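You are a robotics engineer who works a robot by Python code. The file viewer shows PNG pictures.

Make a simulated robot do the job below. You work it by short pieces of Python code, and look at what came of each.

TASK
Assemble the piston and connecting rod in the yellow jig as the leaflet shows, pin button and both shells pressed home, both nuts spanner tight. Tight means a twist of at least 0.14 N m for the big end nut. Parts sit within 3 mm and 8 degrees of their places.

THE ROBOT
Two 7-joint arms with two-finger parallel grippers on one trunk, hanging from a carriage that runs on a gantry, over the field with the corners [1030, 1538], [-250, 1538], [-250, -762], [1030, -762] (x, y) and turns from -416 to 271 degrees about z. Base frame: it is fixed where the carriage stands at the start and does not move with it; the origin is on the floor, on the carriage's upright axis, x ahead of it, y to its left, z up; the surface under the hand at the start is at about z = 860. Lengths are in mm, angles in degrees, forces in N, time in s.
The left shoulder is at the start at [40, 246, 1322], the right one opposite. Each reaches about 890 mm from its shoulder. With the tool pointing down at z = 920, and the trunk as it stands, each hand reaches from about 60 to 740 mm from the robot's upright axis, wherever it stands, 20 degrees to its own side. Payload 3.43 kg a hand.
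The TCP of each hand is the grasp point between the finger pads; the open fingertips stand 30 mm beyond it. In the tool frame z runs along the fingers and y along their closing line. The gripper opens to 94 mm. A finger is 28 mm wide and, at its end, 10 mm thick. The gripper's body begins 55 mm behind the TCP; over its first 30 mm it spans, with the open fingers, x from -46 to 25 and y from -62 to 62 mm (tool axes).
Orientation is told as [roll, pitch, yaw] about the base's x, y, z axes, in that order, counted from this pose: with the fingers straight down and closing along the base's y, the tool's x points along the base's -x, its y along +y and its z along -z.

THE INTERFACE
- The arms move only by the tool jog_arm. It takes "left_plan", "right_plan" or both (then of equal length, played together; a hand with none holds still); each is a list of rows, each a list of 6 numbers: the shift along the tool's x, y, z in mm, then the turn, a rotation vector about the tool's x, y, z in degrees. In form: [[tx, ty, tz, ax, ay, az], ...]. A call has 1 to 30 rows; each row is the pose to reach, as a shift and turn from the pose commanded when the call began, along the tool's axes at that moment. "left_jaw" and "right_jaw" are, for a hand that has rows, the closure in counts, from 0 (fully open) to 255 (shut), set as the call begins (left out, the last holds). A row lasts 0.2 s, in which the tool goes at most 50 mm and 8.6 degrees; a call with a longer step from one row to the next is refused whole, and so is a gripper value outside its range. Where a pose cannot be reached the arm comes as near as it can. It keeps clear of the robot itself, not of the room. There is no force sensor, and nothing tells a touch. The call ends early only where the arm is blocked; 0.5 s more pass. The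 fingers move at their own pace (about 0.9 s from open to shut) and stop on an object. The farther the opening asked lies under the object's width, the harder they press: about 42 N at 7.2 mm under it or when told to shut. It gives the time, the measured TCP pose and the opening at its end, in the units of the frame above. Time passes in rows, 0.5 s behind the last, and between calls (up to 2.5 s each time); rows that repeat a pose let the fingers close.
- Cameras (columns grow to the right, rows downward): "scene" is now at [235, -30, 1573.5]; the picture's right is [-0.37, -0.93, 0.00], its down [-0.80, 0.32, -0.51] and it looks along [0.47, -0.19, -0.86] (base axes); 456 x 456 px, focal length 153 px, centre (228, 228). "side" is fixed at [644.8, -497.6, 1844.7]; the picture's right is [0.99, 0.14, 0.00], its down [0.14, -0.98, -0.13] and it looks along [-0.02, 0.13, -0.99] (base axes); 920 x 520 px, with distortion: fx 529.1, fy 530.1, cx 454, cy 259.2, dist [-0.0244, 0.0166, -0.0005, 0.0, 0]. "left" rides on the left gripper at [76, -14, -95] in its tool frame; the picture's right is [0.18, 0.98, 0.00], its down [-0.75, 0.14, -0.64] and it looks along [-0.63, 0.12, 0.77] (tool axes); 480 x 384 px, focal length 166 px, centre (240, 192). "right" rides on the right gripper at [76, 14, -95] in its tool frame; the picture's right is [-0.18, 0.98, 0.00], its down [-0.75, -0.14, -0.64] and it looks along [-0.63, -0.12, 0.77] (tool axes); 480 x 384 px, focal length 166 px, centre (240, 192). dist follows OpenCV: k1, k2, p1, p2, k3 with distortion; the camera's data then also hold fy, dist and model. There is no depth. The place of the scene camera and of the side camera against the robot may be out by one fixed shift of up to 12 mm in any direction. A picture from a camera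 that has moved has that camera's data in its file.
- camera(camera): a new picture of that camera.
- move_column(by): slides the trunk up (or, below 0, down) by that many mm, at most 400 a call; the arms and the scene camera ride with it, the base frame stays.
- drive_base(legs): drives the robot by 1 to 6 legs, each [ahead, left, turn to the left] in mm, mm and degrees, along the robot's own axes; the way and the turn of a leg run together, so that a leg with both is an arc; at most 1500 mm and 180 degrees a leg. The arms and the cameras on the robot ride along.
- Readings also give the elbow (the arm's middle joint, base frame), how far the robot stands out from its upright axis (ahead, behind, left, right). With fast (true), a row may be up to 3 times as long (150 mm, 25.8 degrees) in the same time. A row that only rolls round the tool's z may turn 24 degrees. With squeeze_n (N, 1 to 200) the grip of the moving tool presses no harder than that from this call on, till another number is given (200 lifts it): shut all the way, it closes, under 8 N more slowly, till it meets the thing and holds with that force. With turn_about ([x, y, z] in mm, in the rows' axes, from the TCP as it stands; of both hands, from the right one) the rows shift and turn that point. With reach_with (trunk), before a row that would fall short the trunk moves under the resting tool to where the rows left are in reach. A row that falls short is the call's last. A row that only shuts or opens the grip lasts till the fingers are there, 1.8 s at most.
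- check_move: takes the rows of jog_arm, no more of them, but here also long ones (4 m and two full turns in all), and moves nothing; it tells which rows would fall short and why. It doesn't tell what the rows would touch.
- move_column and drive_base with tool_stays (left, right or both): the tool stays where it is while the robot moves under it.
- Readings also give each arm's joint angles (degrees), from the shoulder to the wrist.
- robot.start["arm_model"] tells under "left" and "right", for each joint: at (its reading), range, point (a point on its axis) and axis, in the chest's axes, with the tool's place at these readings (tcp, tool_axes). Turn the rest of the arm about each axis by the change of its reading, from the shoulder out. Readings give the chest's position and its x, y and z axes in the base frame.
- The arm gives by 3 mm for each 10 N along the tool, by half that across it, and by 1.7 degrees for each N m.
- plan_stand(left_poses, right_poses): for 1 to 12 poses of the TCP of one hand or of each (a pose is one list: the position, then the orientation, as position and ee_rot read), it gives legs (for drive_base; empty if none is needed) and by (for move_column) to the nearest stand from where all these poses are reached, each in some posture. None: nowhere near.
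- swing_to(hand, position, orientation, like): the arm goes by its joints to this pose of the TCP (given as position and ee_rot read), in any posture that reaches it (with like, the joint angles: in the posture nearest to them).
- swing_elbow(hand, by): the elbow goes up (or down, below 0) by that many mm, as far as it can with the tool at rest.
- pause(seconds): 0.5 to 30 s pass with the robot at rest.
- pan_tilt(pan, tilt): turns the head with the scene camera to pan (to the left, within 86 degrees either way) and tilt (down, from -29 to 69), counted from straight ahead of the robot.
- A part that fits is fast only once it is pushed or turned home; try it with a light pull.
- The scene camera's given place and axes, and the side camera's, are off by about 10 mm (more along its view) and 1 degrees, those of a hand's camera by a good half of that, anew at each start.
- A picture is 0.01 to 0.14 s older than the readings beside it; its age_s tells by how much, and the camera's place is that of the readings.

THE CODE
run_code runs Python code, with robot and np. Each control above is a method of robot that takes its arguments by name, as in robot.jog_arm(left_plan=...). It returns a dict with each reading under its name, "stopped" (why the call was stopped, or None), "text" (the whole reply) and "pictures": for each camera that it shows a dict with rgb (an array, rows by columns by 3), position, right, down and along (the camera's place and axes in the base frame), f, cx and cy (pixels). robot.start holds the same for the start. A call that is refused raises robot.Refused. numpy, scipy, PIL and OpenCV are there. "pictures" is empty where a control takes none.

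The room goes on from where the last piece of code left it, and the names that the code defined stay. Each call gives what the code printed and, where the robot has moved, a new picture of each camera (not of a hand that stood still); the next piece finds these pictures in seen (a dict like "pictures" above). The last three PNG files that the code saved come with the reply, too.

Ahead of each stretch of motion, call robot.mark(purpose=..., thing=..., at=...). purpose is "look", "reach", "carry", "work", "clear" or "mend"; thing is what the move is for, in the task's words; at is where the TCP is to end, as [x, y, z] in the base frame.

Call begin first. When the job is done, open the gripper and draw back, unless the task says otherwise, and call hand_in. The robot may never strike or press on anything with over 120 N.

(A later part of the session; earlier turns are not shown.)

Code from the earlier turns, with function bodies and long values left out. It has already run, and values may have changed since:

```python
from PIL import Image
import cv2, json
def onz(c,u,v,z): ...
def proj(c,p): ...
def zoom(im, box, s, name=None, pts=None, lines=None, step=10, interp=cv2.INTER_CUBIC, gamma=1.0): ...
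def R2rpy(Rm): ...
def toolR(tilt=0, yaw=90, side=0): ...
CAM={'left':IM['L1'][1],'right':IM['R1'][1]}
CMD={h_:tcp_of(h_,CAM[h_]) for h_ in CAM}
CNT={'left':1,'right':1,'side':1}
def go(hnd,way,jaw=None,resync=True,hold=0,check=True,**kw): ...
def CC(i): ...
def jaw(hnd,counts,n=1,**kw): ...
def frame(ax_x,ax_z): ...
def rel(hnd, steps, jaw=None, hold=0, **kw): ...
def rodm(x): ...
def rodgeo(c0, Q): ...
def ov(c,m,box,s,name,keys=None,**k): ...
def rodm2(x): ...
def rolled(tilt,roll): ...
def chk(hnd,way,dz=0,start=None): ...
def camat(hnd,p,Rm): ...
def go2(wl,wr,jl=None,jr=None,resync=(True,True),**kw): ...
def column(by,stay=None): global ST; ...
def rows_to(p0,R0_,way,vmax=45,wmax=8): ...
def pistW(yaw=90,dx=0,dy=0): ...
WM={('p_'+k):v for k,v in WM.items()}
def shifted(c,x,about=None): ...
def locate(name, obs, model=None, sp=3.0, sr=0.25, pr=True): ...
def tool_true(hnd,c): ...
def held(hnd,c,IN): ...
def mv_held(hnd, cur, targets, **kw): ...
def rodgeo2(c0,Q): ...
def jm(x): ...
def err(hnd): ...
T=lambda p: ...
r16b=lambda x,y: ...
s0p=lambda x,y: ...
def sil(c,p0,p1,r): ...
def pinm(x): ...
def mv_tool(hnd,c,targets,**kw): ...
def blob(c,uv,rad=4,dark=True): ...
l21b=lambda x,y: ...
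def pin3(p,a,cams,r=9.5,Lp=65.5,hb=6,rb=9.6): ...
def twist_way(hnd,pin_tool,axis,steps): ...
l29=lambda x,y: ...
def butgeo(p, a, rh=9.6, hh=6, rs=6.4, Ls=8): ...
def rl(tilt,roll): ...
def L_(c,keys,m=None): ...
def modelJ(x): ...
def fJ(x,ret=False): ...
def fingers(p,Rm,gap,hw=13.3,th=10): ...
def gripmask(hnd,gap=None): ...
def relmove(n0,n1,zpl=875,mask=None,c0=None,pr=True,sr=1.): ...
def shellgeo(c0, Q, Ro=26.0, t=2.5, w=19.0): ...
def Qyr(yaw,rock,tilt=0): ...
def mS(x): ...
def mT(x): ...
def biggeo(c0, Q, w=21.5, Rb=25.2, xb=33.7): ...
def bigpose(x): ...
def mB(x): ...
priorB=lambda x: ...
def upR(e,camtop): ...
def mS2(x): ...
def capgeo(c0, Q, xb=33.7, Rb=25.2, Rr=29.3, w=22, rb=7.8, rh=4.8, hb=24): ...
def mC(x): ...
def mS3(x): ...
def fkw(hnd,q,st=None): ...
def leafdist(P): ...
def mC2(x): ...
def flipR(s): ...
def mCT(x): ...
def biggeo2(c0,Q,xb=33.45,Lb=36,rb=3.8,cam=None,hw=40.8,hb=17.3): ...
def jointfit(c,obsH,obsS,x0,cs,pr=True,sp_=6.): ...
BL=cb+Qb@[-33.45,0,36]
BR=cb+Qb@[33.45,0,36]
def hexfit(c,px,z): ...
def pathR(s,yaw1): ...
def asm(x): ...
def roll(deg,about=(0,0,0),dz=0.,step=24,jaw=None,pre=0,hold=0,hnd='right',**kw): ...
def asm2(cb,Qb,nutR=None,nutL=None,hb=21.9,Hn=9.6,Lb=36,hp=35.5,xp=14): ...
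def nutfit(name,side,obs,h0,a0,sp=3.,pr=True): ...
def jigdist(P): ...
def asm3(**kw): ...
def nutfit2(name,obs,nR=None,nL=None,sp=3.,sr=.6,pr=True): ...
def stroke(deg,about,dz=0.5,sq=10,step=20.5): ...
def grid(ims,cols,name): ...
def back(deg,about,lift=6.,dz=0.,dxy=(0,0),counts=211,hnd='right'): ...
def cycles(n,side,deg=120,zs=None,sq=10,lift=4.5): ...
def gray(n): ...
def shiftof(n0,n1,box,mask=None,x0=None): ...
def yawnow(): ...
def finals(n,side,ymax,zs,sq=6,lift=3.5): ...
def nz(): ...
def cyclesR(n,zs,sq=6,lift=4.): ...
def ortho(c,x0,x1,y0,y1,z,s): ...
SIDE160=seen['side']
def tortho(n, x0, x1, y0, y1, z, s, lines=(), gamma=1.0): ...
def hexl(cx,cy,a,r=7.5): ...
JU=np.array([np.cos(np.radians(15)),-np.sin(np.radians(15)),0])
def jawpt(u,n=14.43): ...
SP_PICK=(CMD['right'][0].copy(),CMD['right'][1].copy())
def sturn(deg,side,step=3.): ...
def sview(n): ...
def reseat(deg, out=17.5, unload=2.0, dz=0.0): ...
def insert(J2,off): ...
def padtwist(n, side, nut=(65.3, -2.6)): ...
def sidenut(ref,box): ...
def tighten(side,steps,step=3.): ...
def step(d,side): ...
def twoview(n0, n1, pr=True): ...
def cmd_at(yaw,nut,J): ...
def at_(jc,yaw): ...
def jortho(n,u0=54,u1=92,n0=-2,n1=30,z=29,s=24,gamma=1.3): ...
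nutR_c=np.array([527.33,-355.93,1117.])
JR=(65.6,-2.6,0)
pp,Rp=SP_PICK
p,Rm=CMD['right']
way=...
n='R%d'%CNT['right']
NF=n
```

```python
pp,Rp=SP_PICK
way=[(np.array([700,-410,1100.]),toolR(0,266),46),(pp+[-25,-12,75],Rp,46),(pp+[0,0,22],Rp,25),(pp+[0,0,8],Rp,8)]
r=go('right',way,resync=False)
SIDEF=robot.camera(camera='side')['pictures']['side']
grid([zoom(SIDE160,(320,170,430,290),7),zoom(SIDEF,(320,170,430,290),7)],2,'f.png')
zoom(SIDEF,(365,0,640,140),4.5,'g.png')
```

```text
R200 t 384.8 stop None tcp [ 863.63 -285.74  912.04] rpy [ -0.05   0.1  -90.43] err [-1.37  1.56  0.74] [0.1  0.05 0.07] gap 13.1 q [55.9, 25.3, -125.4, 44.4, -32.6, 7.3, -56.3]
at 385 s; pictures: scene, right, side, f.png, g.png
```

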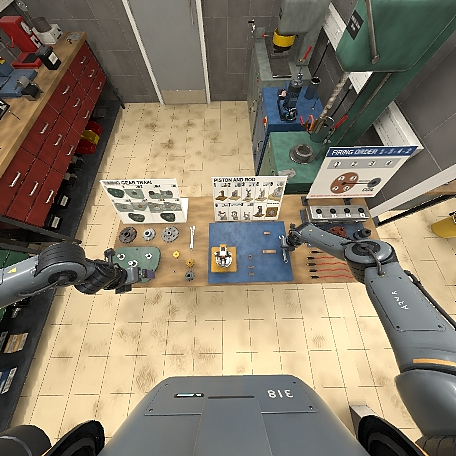

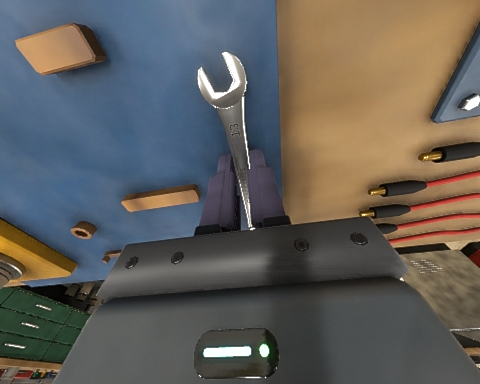

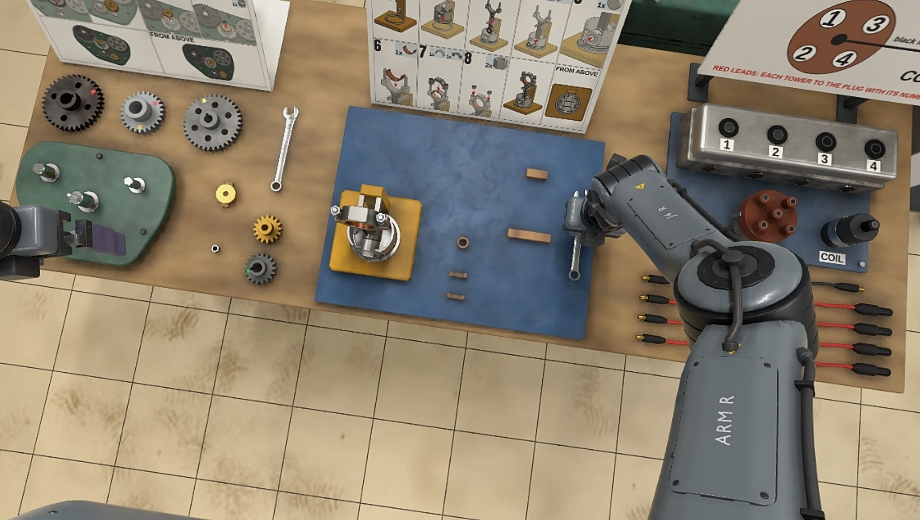

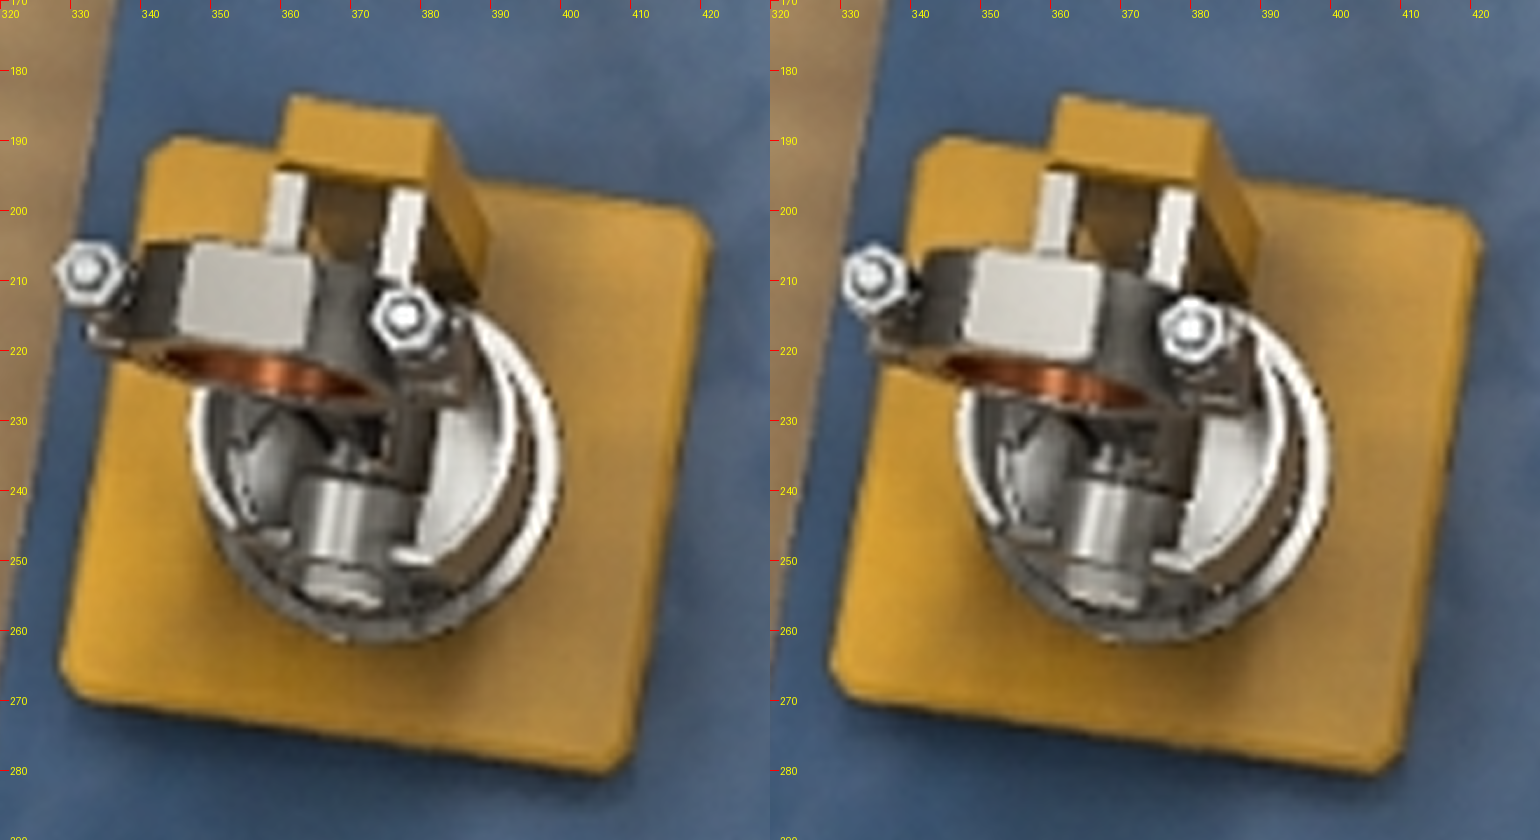

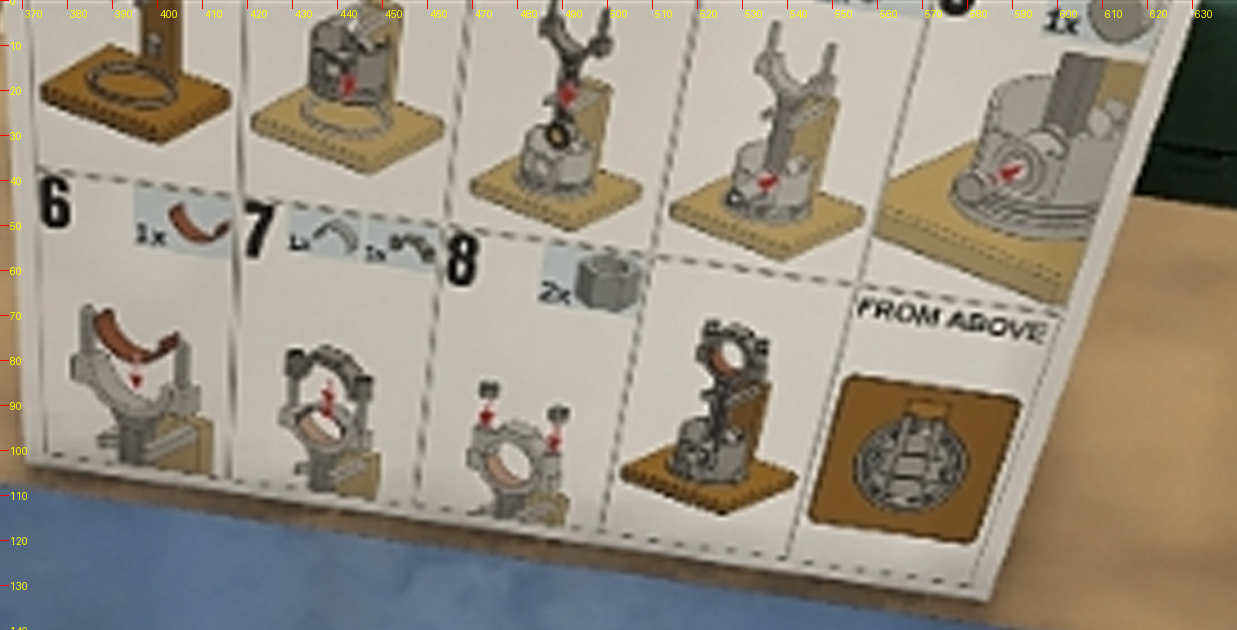

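```python
print('rim centre',np.mean(WM['p_rim'],0),'ring',np.mean(WM['p_ringo'],0),'prongs',np.mean(WM['prongL'],0),np.mean(WM['prongR'],0),'pin',np.mean(np.atleast_2d(WM['pin_rear']),0))
print('nuts before (spanner rest points)',BL,BR)
def cen(pic,u,v):
    g=cv2.cvtColor(np.ascontiguousarray(pic['rgb']),cv2.COLOR_RGB2GRAY).astype(float); b=pic['rgb'][...,2].astype(float)
    for _ in range(6):
        X,Y=np.meshgrid(np.arange(int(u)-7,int(u)+9),np.arange(int(v)-7,int(v)+9)); w=np.clip(b[Y,X]-140,0,60)*(np.hypot(X-u,Y-v)<5.4); u,v=(w*X).sum()/w.sum(),(w*Y).sum()/w.sum()
    return np.array([u,v])
out={}
for k,pic,pts in (('before',SIDE160,[(332.3,208.7),(377.7,215)]),('now',SIDEF,[(334.5,209.5),(380.2,217)])):
    P=np.array([onz(pic,*cen(pic,*q),1087.6) for q in pts]); out[k]=P; d=P[1]-P[0]; print(k,P.mean(0).round(2),np.degrees(np.arctan2(d[1],d[0])).round(2),np.linalg.norm(d).round(1))
print('shift',(out['now'].mean(0)-out['before'].mean(0)).round(2))
c=CC(NF); print([onz(c,*q,1087.6).round(1) for q in [(146.5,16),(65.5,56)]])
zoom(c,(45,0,215,100),7,'h.png',lines=[proj(c,WM['p_rim']),proj(c,WM['p_ringo'])])
```

```text
rim centre [ 496.44 -358.    949.  ] ring [ 496.51 -358.    895.  ] prongs [ 478.99 -373.83 1004.59] [ 513.83 -373.54 1004.67] pin [ 653.89 -457.24  887.56]
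nuts before (spanner rest points) [ 460.94 -354.98 1091.84] [ 527.84 -354.83 1092.44]
before [ 478.13 -348.91 1087.6 ] -0.1 67.1
now [ 481.71 -350.37 1087.6 ] -1.06 67.8
shift [ 3.58 -1.46  0.  ]
[array([ 528.5, -358. , 1087.6]), array([ 459.9, -356.8, 1087.6])]
at 385 s; pictures: h.png
```

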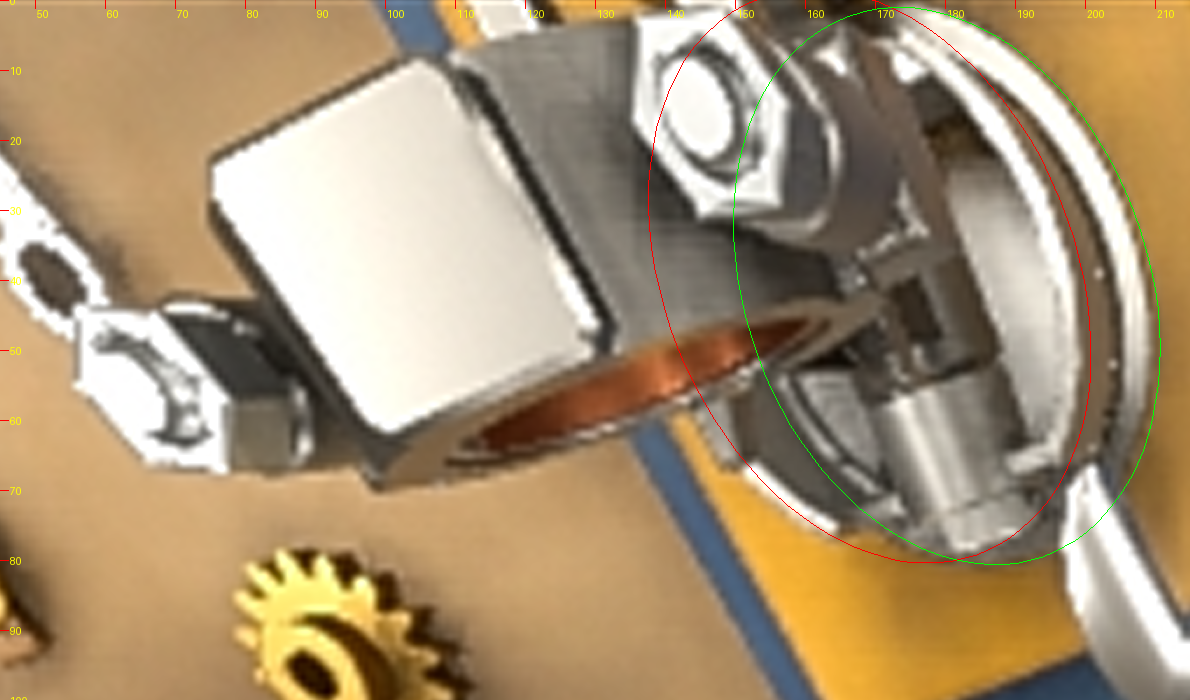

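```python
r=rel('right',[((0.3,-0.3,-8.8),3)])
robot.mark(purpose='clear',thing='spanner',at=[860.,-420.,1120.])
r=jaw('right',175,squeeze_n=200)
p,Rm=CMD['right']
r=go('right',[(p+[0,0,15],Rm,15),(p+[0,-10,70],Rm,35),(np.array([860.,-420.,1120.]),Rm,45)],resync=False)
S1=robot.camera(camera='side')['pictures']['side']
a=Image.fromarray(robot.start['pictures']['side']['rgb']); b=Image.fromarray(S1['rgb']); grid([a,b],1,'i.png')
```

```text
R201 t 385.9 stop None tcp [ 863.84 -286.76  902.54] rpy [ -0.05   0.26 -90.5 ] err [-1.46  0.84  0.04] [0.26 0.05 0.  ] gap 13.1 q [54.2, 23.6, -125.6, 40.8, -31.8, 8.7, -56.6]
R202 t 386.9 stop None tcp [ 865.28 -285.14  902.68] rpy [ -0.04  -0.15 -90.47] err [-0.02  2.46  0.18] [-0.14  0.04  0.03] gap 29.1 q [54.2, 23.2, -125.7, 39.9, -32.2, 9.5, -56.7]
R203 t 389.1 stop None tcp [ 858.95 -417.69 1121.09] rpy [ -0.15   0.09 -90.35] err [-1.05  2.31  1.09] [0.09 0.15 0.15] gap 29.1 q [77.3, 63.9, -119.6, 113.7, -53.1, -20.7, -45.7]
at 389 s; pictures: scene, right, side, i.png
```

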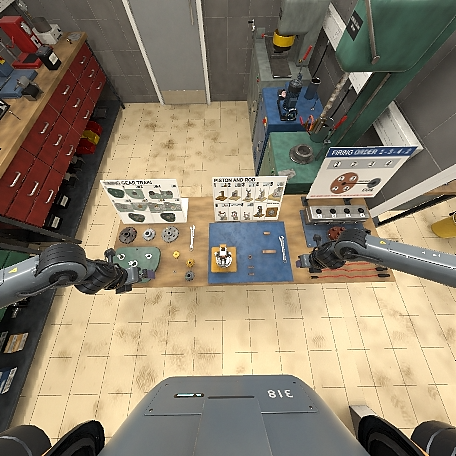

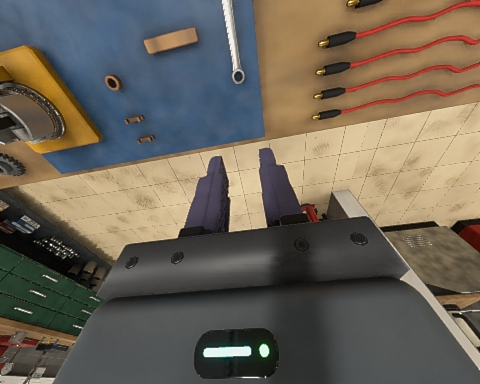

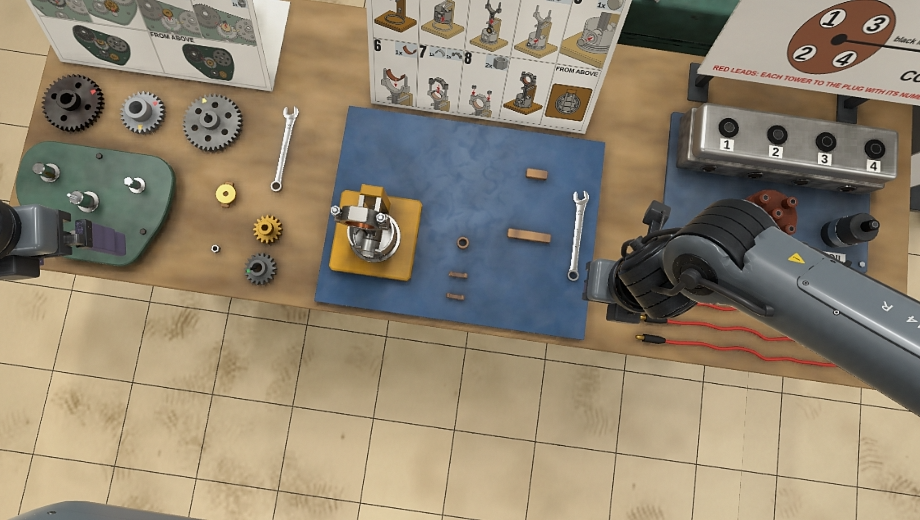

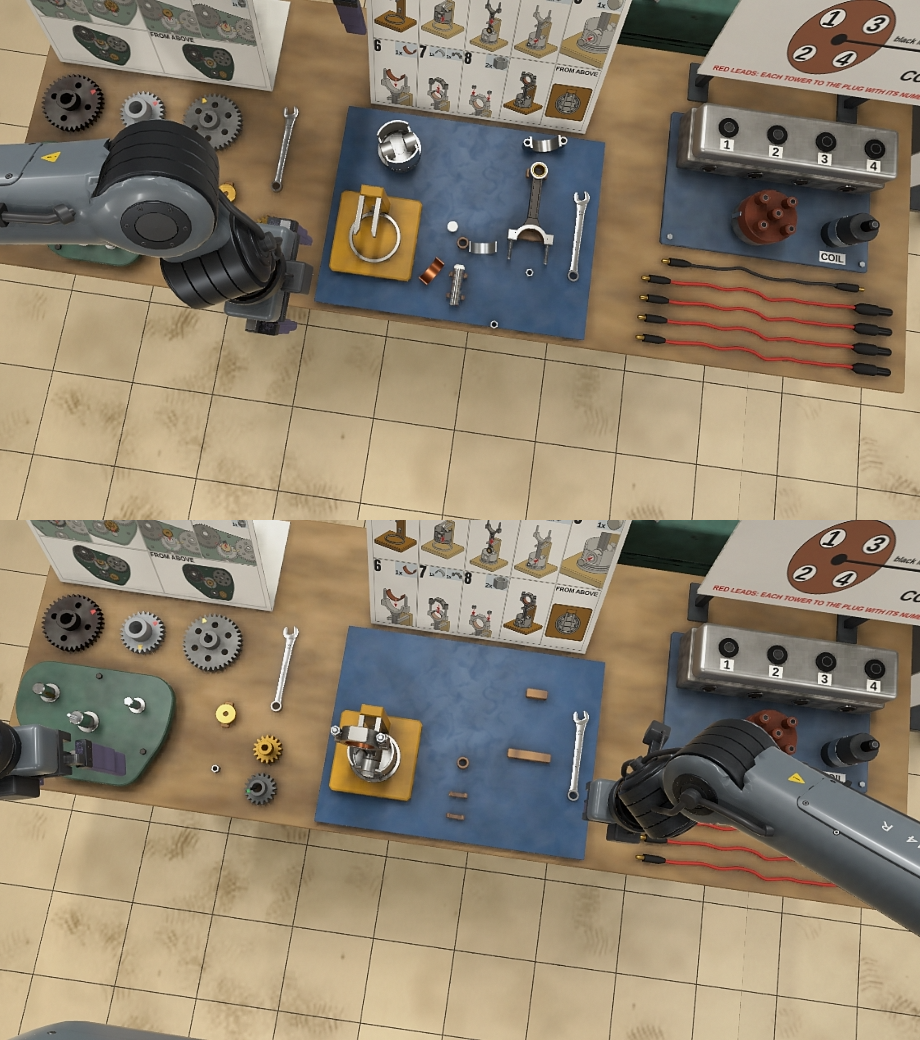

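```python
r=jaw('right',0)
cl=robot.camera(camera='left')['pictures']['left']; cs=robot.camera(camera='scene')['pictures']['scene']; S1=robot.camera(camera='side')['pictures']['side']
grid([zoom(S1,(325,180,425,280),6),zoom(cs,(200,232,250,282),12),zoom(cl,(350,70,480,200),4.6)],3,'j.png')
```

```text
R204 t 390.5 stop None tcp [ 858.87 -417.87 1120.95] rpy [ -0.15   0.04 -90.35] err [-1.13  2.13  0.95] [0.04 0.15 0.15] gap 93.9 q [77.2, 63.9, -119.6, 113.6, -53.1, -20.7, -45.7]
at 391 s; pictures: scene, right, side, j.png
```

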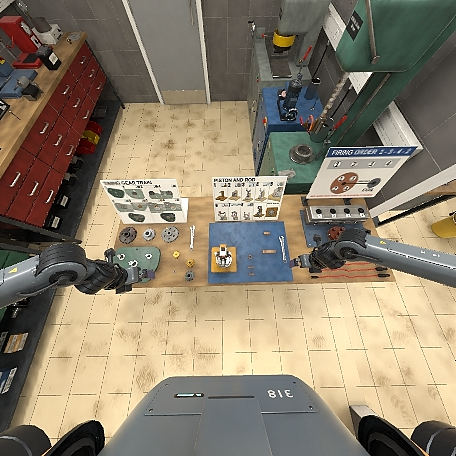

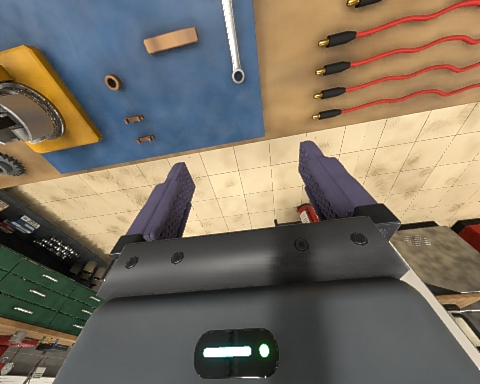

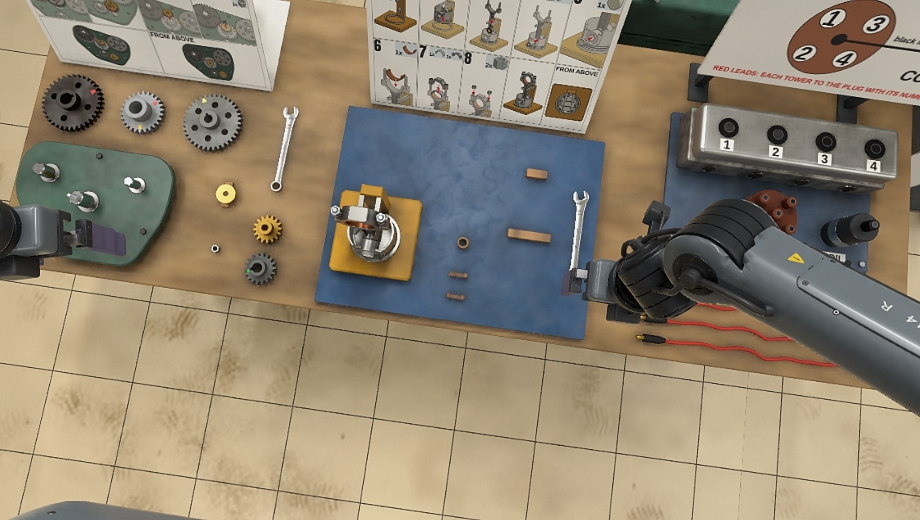

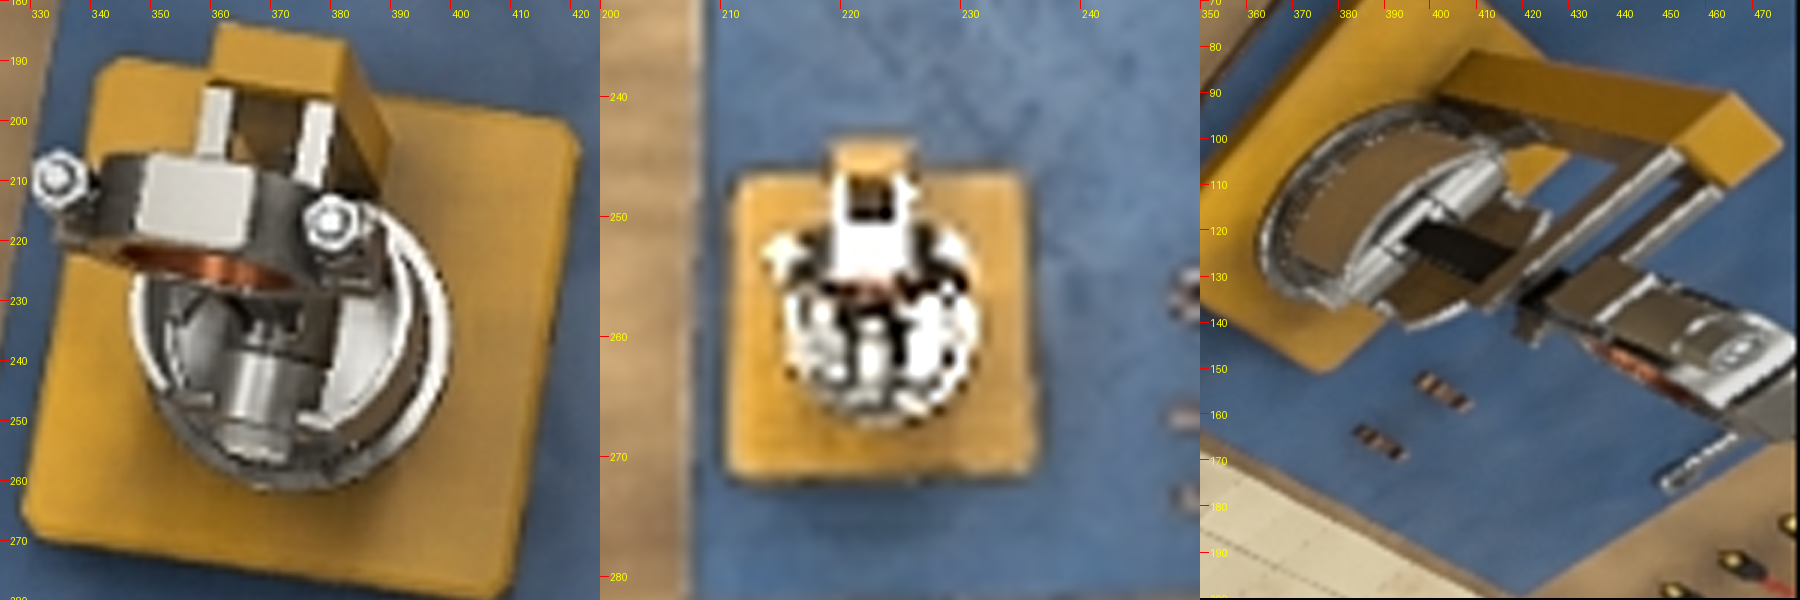

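Request:
hand_in()

```text
Handed in.
```

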